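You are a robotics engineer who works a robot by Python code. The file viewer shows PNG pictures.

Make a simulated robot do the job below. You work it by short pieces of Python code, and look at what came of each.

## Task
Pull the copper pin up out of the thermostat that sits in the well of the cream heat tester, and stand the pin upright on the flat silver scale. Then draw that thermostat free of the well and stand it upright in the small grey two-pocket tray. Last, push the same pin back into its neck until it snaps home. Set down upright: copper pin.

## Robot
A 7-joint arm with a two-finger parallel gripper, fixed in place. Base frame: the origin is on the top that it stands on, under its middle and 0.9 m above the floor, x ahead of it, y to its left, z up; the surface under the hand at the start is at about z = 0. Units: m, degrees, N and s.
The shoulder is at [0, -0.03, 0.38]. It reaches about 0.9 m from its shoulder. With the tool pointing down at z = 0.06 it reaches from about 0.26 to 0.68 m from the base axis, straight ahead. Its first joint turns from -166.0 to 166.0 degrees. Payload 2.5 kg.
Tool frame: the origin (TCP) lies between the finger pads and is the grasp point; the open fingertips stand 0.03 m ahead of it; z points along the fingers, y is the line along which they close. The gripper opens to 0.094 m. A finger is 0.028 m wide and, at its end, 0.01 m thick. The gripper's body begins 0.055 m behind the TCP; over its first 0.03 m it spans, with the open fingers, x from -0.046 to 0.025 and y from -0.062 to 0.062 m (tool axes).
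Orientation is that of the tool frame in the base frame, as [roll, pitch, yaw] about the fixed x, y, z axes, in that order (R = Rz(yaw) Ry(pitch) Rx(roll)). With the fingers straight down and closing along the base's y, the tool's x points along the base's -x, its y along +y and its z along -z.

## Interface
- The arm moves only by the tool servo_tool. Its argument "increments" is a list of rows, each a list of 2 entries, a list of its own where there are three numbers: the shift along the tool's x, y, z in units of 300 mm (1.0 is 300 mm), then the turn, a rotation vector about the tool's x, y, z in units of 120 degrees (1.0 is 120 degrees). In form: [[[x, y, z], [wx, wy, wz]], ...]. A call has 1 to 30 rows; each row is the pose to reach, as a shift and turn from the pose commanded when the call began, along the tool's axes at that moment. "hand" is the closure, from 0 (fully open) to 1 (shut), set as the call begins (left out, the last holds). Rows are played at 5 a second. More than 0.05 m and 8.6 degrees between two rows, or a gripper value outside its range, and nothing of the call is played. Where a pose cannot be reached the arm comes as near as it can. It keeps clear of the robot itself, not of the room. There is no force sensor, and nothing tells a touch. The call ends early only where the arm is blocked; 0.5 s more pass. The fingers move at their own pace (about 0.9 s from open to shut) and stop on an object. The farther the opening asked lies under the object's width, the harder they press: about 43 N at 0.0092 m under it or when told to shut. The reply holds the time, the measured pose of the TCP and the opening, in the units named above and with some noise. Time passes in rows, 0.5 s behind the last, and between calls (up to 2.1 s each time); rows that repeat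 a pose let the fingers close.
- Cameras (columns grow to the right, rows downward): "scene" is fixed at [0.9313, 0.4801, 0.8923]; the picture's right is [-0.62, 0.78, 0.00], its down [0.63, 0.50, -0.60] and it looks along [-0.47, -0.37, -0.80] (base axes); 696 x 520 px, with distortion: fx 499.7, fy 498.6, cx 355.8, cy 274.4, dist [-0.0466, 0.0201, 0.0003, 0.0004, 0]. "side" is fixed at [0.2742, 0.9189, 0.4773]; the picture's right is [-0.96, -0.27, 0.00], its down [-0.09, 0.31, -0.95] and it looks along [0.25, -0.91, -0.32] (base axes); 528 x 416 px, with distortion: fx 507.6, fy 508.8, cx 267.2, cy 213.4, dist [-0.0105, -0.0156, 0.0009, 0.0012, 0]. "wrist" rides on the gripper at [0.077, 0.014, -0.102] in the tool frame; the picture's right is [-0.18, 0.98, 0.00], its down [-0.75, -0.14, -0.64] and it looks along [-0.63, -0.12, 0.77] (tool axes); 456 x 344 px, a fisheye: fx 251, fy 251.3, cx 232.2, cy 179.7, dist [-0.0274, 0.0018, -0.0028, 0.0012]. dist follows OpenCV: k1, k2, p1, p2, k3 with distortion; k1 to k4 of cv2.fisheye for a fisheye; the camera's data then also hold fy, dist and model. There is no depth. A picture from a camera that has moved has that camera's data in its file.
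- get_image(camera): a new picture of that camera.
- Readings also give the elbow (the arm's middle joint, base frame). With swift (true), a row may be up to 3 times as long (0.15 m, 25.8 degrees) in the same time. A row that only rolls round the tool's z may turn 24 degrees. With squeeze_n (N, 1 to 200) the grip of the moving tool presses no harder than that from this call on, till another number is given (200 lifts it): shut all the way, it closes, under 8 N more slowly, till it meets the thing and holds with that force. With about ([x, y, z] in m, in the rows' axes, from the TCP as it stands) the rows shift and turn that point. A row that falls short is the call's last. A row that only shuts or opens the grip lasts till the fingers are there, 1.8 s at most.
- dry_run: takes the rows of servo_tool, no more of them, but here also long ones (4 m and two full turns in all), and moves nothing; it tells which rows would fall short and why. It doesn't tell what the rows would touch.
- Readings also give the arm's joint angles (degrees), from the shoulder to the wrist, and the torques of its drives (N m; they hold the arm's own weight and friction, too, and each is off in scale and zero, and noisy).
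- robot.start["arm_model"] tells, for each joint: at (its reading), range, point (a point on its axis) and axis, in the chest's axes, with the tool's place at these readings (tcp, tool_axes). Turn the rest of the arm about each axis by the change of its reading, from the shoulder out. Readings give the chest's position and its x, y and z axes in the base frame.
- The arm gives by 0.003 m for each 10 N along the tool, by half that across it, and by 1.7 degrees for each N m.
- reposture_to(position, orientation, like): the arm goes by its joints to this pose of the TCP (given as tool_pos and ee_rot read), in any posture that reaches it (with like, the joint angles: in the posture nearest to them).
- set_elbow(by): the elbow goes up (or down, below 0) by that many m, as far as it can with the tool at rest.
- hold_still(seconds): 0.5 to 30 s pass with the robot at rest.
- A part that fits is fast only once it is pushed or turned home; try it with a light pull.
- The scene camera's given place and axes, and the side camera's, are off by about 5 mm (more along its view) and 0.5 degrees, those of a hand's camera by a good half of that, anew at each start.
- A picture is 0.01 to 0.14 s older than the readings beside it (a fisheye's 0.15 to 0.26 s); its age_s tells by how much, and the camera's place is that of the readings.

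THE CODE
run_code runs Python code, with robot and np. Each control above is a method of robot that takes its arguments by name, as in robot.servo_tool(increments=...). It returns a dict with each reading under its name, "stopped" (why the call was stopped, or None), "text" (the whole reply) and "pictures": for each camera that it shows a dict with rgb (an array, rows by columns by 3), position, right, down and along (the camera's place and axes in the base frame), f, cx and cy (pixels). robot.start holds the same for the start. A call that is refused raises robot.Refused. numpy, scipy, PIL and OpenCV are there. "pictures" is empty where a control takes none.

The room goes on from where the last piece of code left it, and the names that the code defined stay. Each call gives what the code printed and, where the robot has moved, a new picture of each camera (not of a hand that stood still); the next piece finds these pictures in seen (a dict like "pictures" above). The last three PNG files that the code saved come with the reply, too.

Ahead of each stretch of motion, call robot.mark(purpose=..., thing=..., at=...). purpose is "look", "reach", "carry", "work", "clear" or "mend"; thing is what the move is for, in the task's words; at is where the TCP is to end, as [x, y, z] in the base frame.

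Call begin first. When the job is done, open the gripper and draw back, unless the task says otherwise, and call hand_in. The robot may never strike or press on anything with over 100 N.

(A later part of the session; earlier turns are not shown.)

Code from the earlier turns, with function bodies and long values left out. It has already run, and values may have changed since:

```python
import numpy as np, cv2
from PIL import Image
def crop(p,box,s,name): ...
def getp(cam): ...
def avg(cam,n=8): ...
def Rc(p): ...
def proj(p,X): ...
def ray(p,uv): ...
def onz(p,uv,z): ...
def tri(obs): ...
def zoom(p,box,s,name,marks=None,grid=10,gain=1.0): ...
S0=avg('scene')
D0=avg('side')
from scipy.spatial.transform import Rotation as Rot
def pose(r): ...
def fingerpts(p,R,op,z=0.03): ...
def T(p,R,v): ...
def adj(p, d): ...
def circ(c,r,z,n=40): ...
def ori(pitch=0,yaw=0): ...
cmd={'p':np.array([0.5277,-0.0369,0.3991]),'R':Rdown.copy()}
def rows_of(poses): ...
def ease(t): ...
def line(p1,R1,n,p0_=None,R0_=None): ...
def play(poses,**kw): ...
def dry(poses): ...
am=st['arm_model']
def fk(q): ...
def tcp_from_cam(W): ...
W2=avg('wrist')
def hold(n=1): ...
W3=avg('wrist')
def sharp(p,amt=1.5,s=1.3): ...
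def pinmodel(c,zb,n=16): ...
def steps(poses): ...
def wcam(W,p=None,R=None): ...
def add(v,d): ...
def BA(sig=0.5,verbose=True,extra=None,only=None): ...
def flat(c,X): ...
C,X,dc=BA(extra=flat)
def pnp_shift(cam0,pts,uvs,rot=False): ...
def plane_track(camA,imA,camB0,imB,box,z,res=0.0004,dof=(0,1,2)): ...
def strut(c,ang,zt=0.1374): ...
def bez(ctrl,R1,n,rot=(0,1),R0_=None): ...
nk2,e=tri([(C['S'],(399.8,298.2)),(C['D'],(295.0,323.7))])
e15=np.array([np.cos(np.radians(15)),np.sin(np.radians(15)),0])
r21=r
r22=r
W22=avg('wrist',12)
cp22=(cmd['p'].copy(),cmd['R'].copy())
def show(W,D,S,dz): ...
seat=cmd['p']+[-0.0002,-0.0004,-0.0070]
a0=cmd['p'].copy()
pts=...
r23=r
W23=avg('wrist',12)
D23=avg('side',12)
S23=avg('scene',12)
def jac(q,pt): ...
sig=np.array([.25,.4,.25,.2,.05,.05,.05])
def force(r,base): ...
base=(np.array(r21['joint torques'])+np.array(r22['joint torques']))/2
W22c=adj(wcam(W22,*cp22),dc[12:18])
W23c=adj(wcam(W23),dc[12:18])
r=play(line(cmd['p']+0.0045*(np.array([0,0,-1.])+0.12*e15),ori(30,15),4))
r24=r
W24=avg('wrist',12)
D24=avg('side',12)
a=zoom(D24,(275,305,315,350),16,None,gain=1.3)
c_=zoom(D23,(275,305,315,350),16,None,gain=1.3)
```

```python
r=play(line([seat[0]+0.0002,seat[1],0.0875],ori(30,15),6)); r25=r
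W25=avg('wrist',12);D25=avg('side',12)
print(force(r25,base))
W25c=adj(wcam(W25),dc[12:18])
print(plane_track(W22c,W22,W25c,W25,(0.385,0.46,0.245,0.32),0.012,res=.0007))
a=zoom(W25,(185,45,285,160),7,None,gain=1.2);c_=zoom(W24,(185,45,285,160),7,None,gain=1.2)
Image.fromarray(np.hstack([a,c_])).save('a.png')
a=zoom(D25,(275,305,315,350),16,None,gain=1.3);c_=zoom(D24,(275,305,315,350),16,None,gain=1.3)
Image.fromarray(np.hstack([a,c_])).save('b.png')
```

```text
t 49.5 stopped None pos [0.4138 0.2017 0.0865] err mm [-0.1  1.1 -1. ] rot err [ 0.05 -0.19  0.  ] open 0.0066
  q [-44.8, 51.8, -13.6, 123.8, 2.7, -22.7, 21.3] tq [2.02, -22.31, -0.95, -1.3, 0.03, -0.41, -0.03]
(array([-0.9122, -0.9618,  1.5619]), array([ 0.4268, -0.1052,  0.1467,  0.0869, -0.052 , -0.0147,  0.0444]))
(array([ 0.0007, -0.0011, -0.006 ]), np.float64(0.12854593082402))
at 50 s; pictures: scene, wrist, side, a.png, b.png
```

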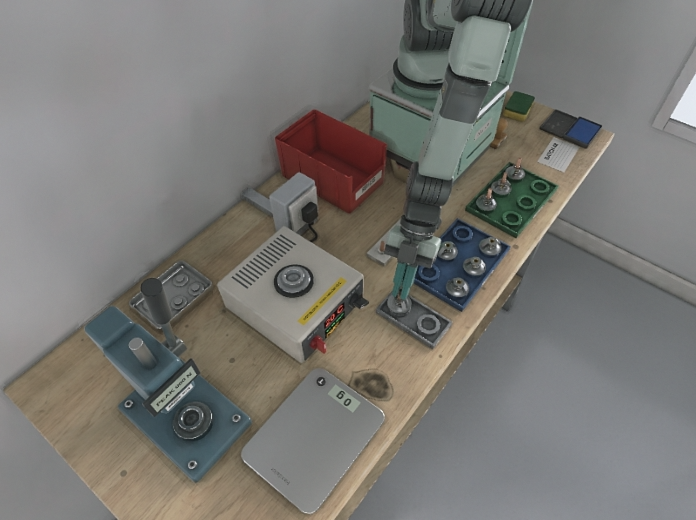

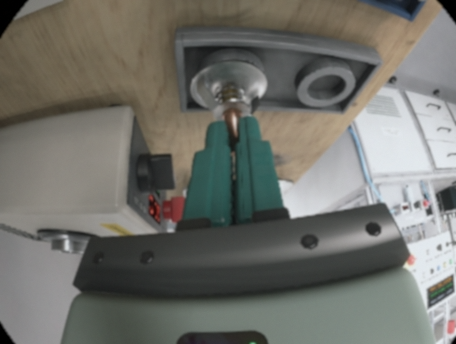

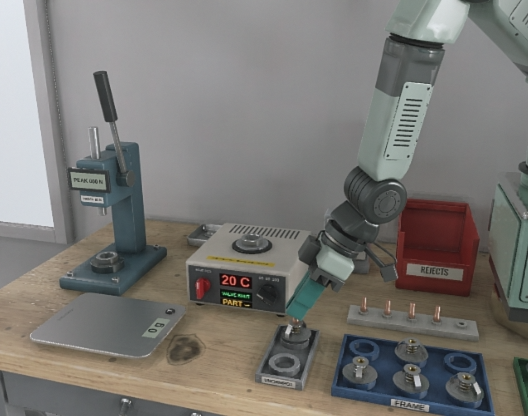

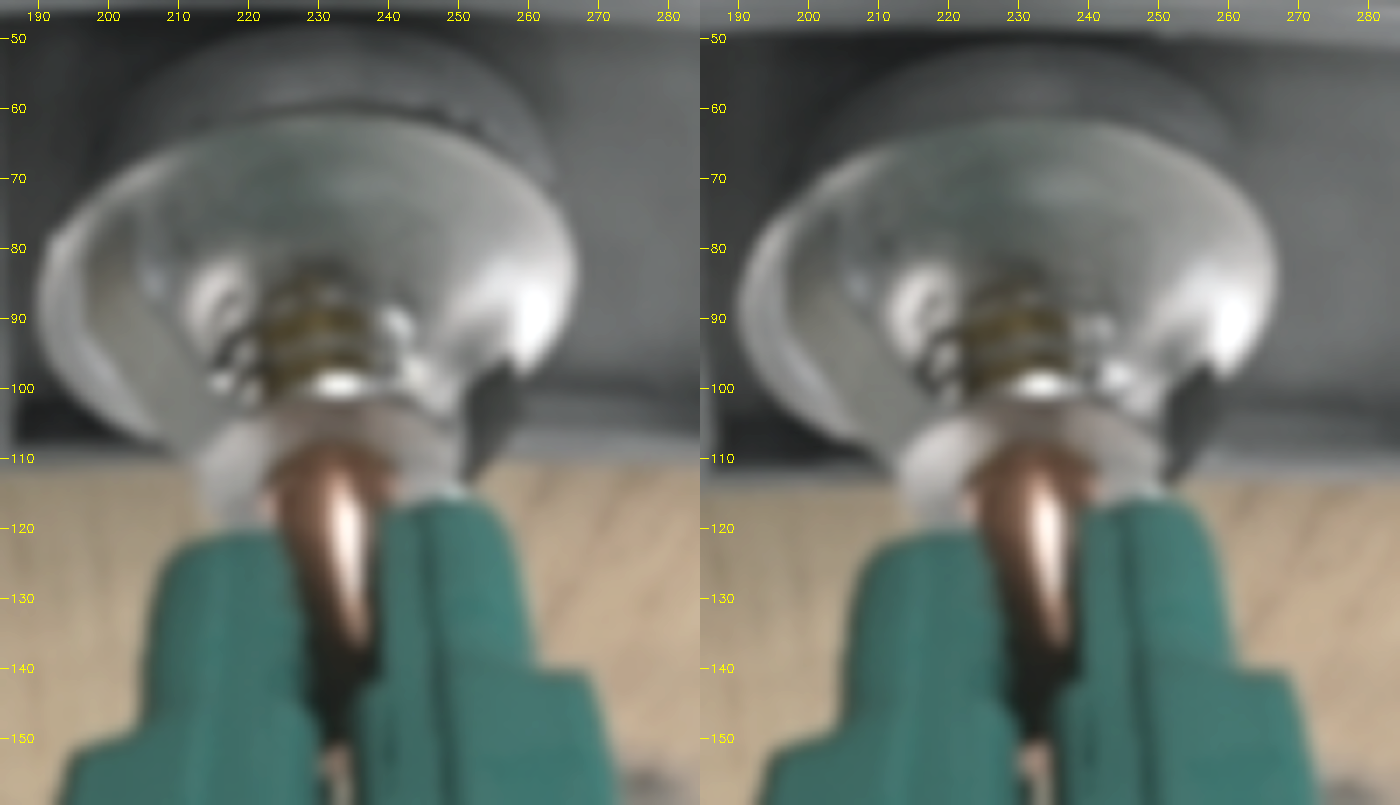

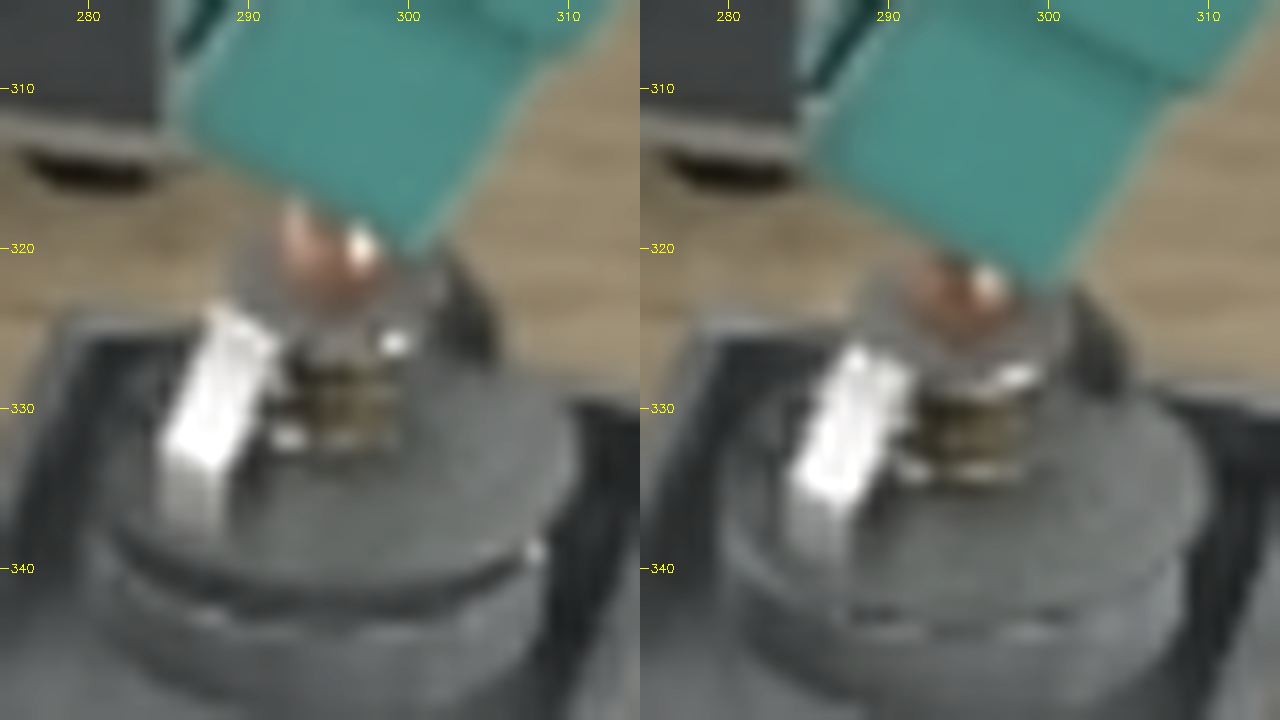

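```python
tgt=np.array([seat[0]+0.0006,seat[1]+0.0002,0.0820])
robot.mark(purpose='carry',thing='thermostat',at=tgt.round(4).tolist())
r=play(line(tgt,ori(30,15),4)); r26=r
W26=avg('wrist',8);D26=avg('side',8)
print(force(r26,base))
print(plane_track(W22c,W22,W23c,W26,(0.385,0.46,0.245,0.32),0.012,res=.0007))
a=zoom(D26,(275,305,315,350),16,None,gain=1.3);c_=zoom(D24,(275,305,315,350),16,None,gain=1.3)
Image.fromarray(np.hstack([a,c_])).save('b.png')
```

```text
t 50.6 stopped None pos [0.4148 0.2006 0.0823] err mm [ 0.5 -0.2  0.3] rot err [ 0.03 -0.1  -0.1 ] open 0.0066
  q [-44.8, 52.4, -13.6, 123.4, 2.8, -22.8, 21.3] tq [1.11, -20.68, -1.14, -1.89, 0.08, -0.44, -0.11]
(array([ 1.1384,  0.0951, -2.8024]), array([-0.5169,  0.2353, -0.2925, -0.011 ,  0.0332,  0.0012, -0.0419]))
(array([ 0.0006, -0.0011, -0.0086]), np.float64(0.1215031746527536))
at 51 s; pictures: scene, wrist, side, b.png
```

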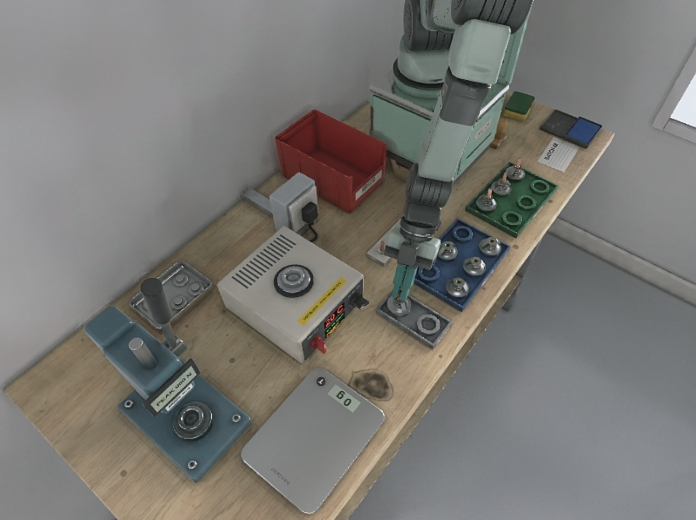

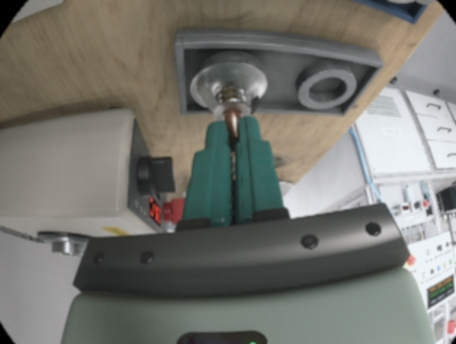

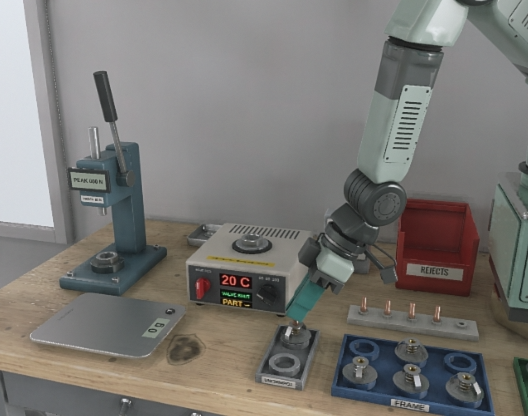

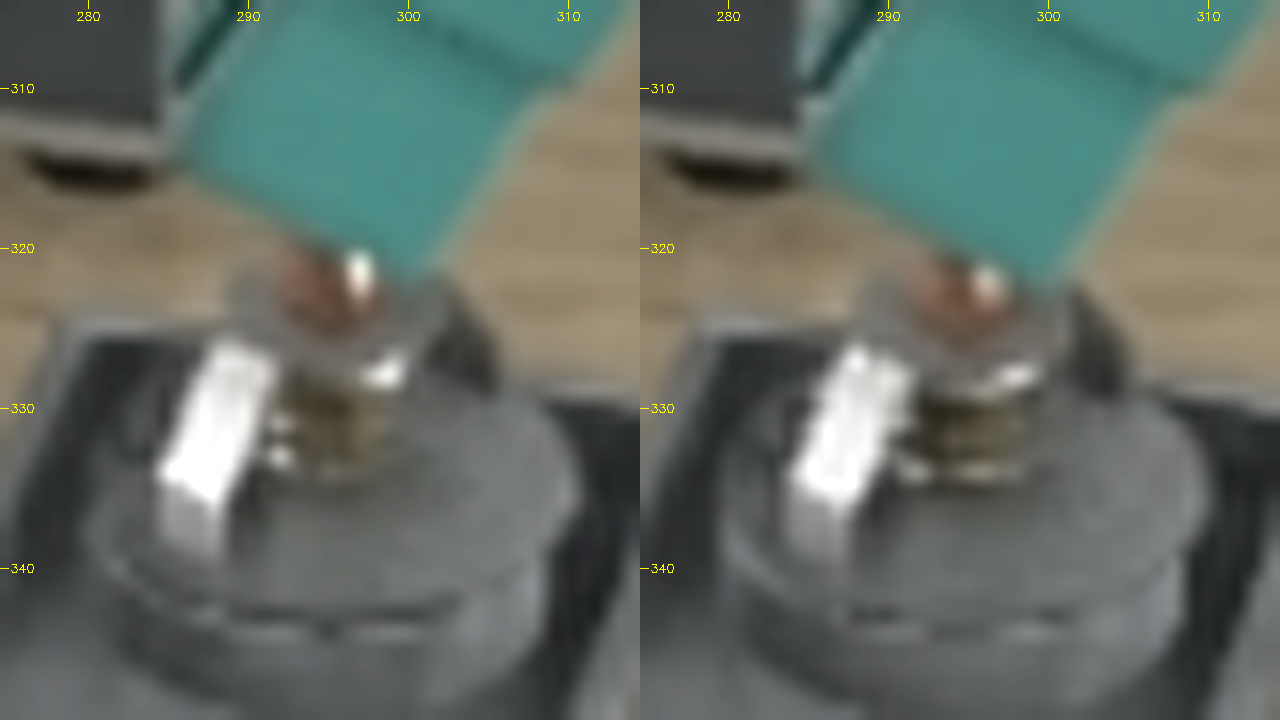

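```python
end=cmd['p']+np.array([-0.02,-0.005,0.14])
robot.mark(purpose='clear',thing='copper pin',at=end.round(4).tolist())
r=play(hold(1),hand=0.62)
W27=avg('wrist',6)
r=play(line(end,ori(30,15),9),hand=0.0); r28=r
W28=avg('wrist',10);D28=avg('side',12);S28=avg('scene',12)
top,e=None,None
a=zoom(W27,(185,55,285,170),7,None,gain=1.2);c_=zoom(W2,(185,55,285,170),7,None,gain=1.2)
Image.fromarray(np.hstack([a,c_])).save('a.png')
a=zoom(D28,(265,295,325,360),12,None,gain=1.3);c_=zoom(S28,(370,275,430,340),12,None,gain=1.3)
Image.fromarray(np.hstack([a,c_])).save('b.png')
d1=np.abs(S28['rgb'].astype(int)-S0['rgb']).max(2);d2=np.abs(D28['rgb'].astype(int)-D0['rgb']).max(2)
im=np.zeros((520,696+528),np.uint8);im[:,:696]=np.clip(d1*3,0,255);im[:416,696:]=np.clip(d2*3,0,255);Image.fromarray(im).save('c.png')
```

```text
t 51.4 stopped None pos [0.4143 0.2015 0.0815] err mm [-0.   0.7 -0.5] rot err [ 0.03 -0.1  -0.1 ] open 0.0357
  q [-44.8, 52.6, -13.6, 123.2, 2.9, -22.8, 21.3] tq [1.31, -22.19, -1.19, -1.48, 0.06, -0.47, -0.08]
t 53.6 stopped None pos [0.3946 0.196  0.2203] err mm [ 0.3  0.2 -1.7] rot err [ 0.03 -0.1  -0.1 ] open 0.094
  q [-51.6, 29.2, -20.6, 130.8, 4.0, -6.8, 17.0] tq [1.25, -18.18, -0.94, -3.15, 0.09, -0.45, -0.03]
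at 54 s; pictures: scene, wrist, side, a.png, b.png, c.png
```

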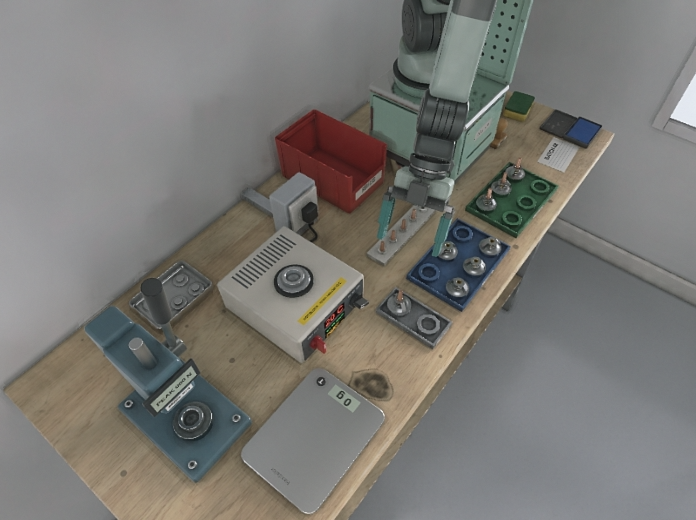

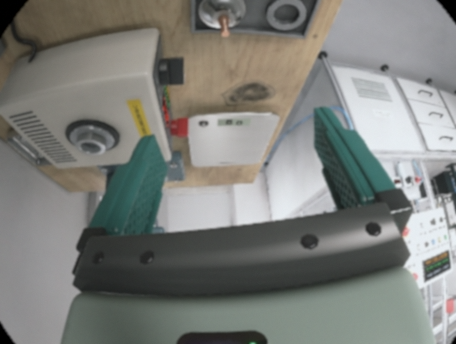

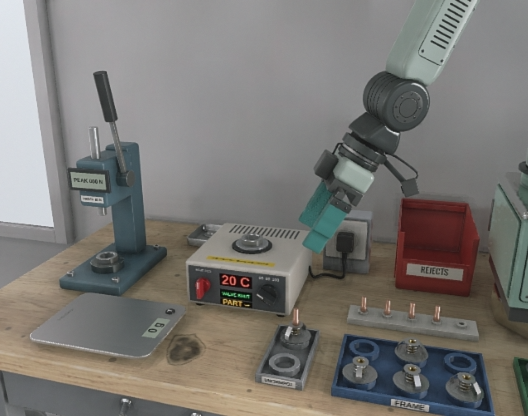

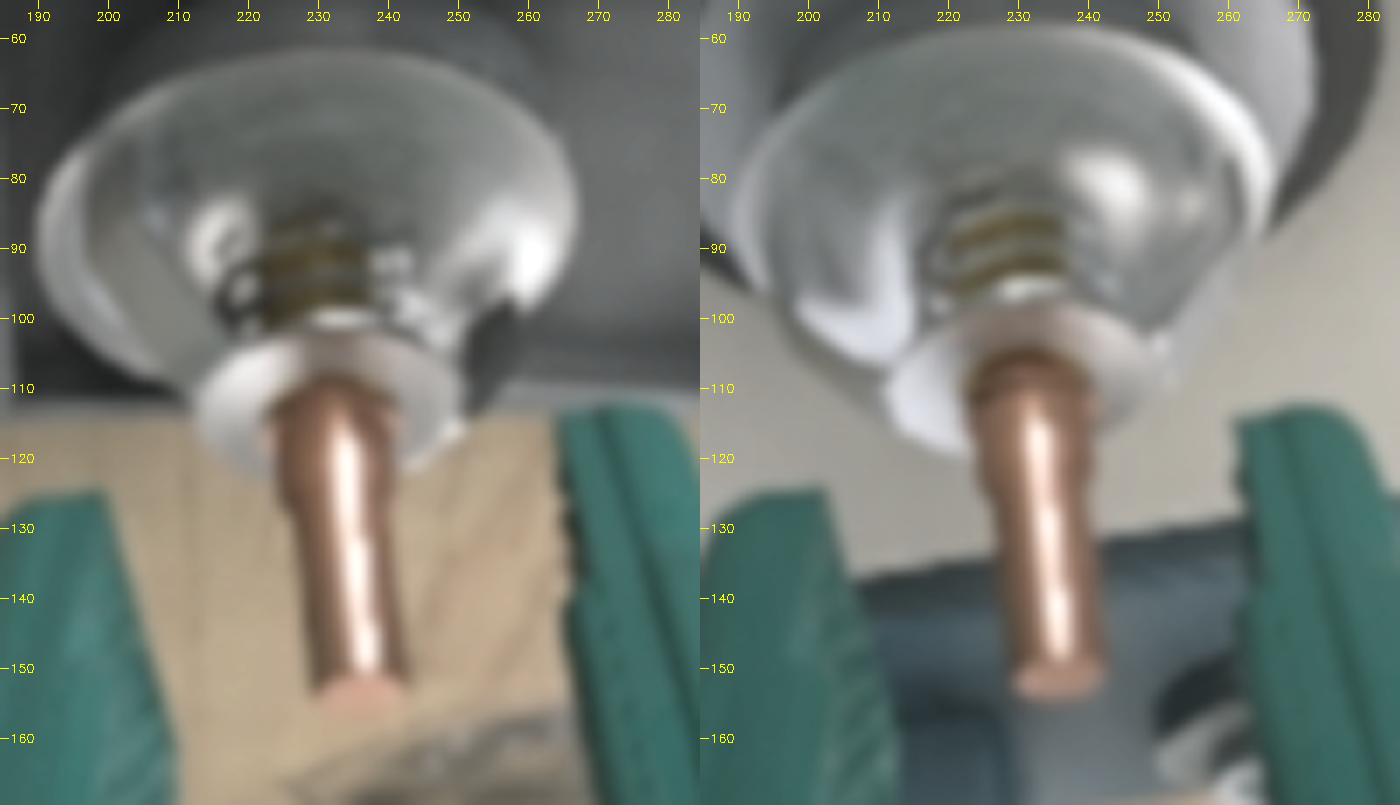

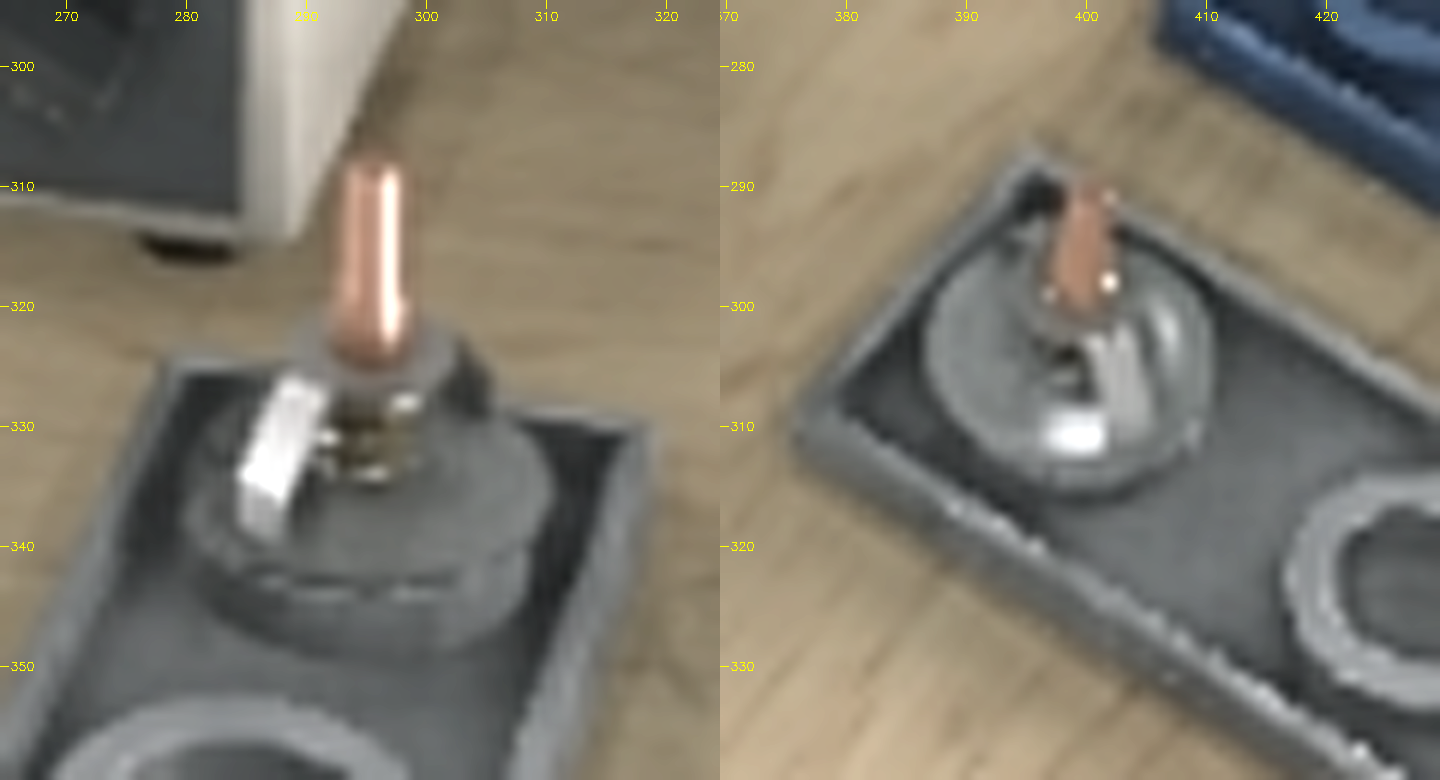

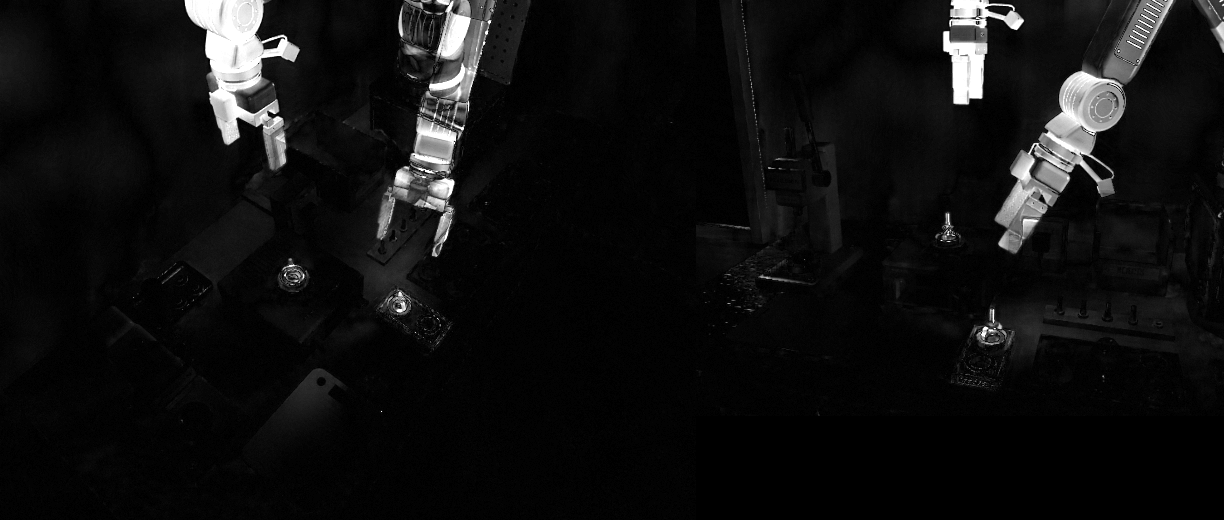

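Request:
hand_in()

```text
Handed in.
```

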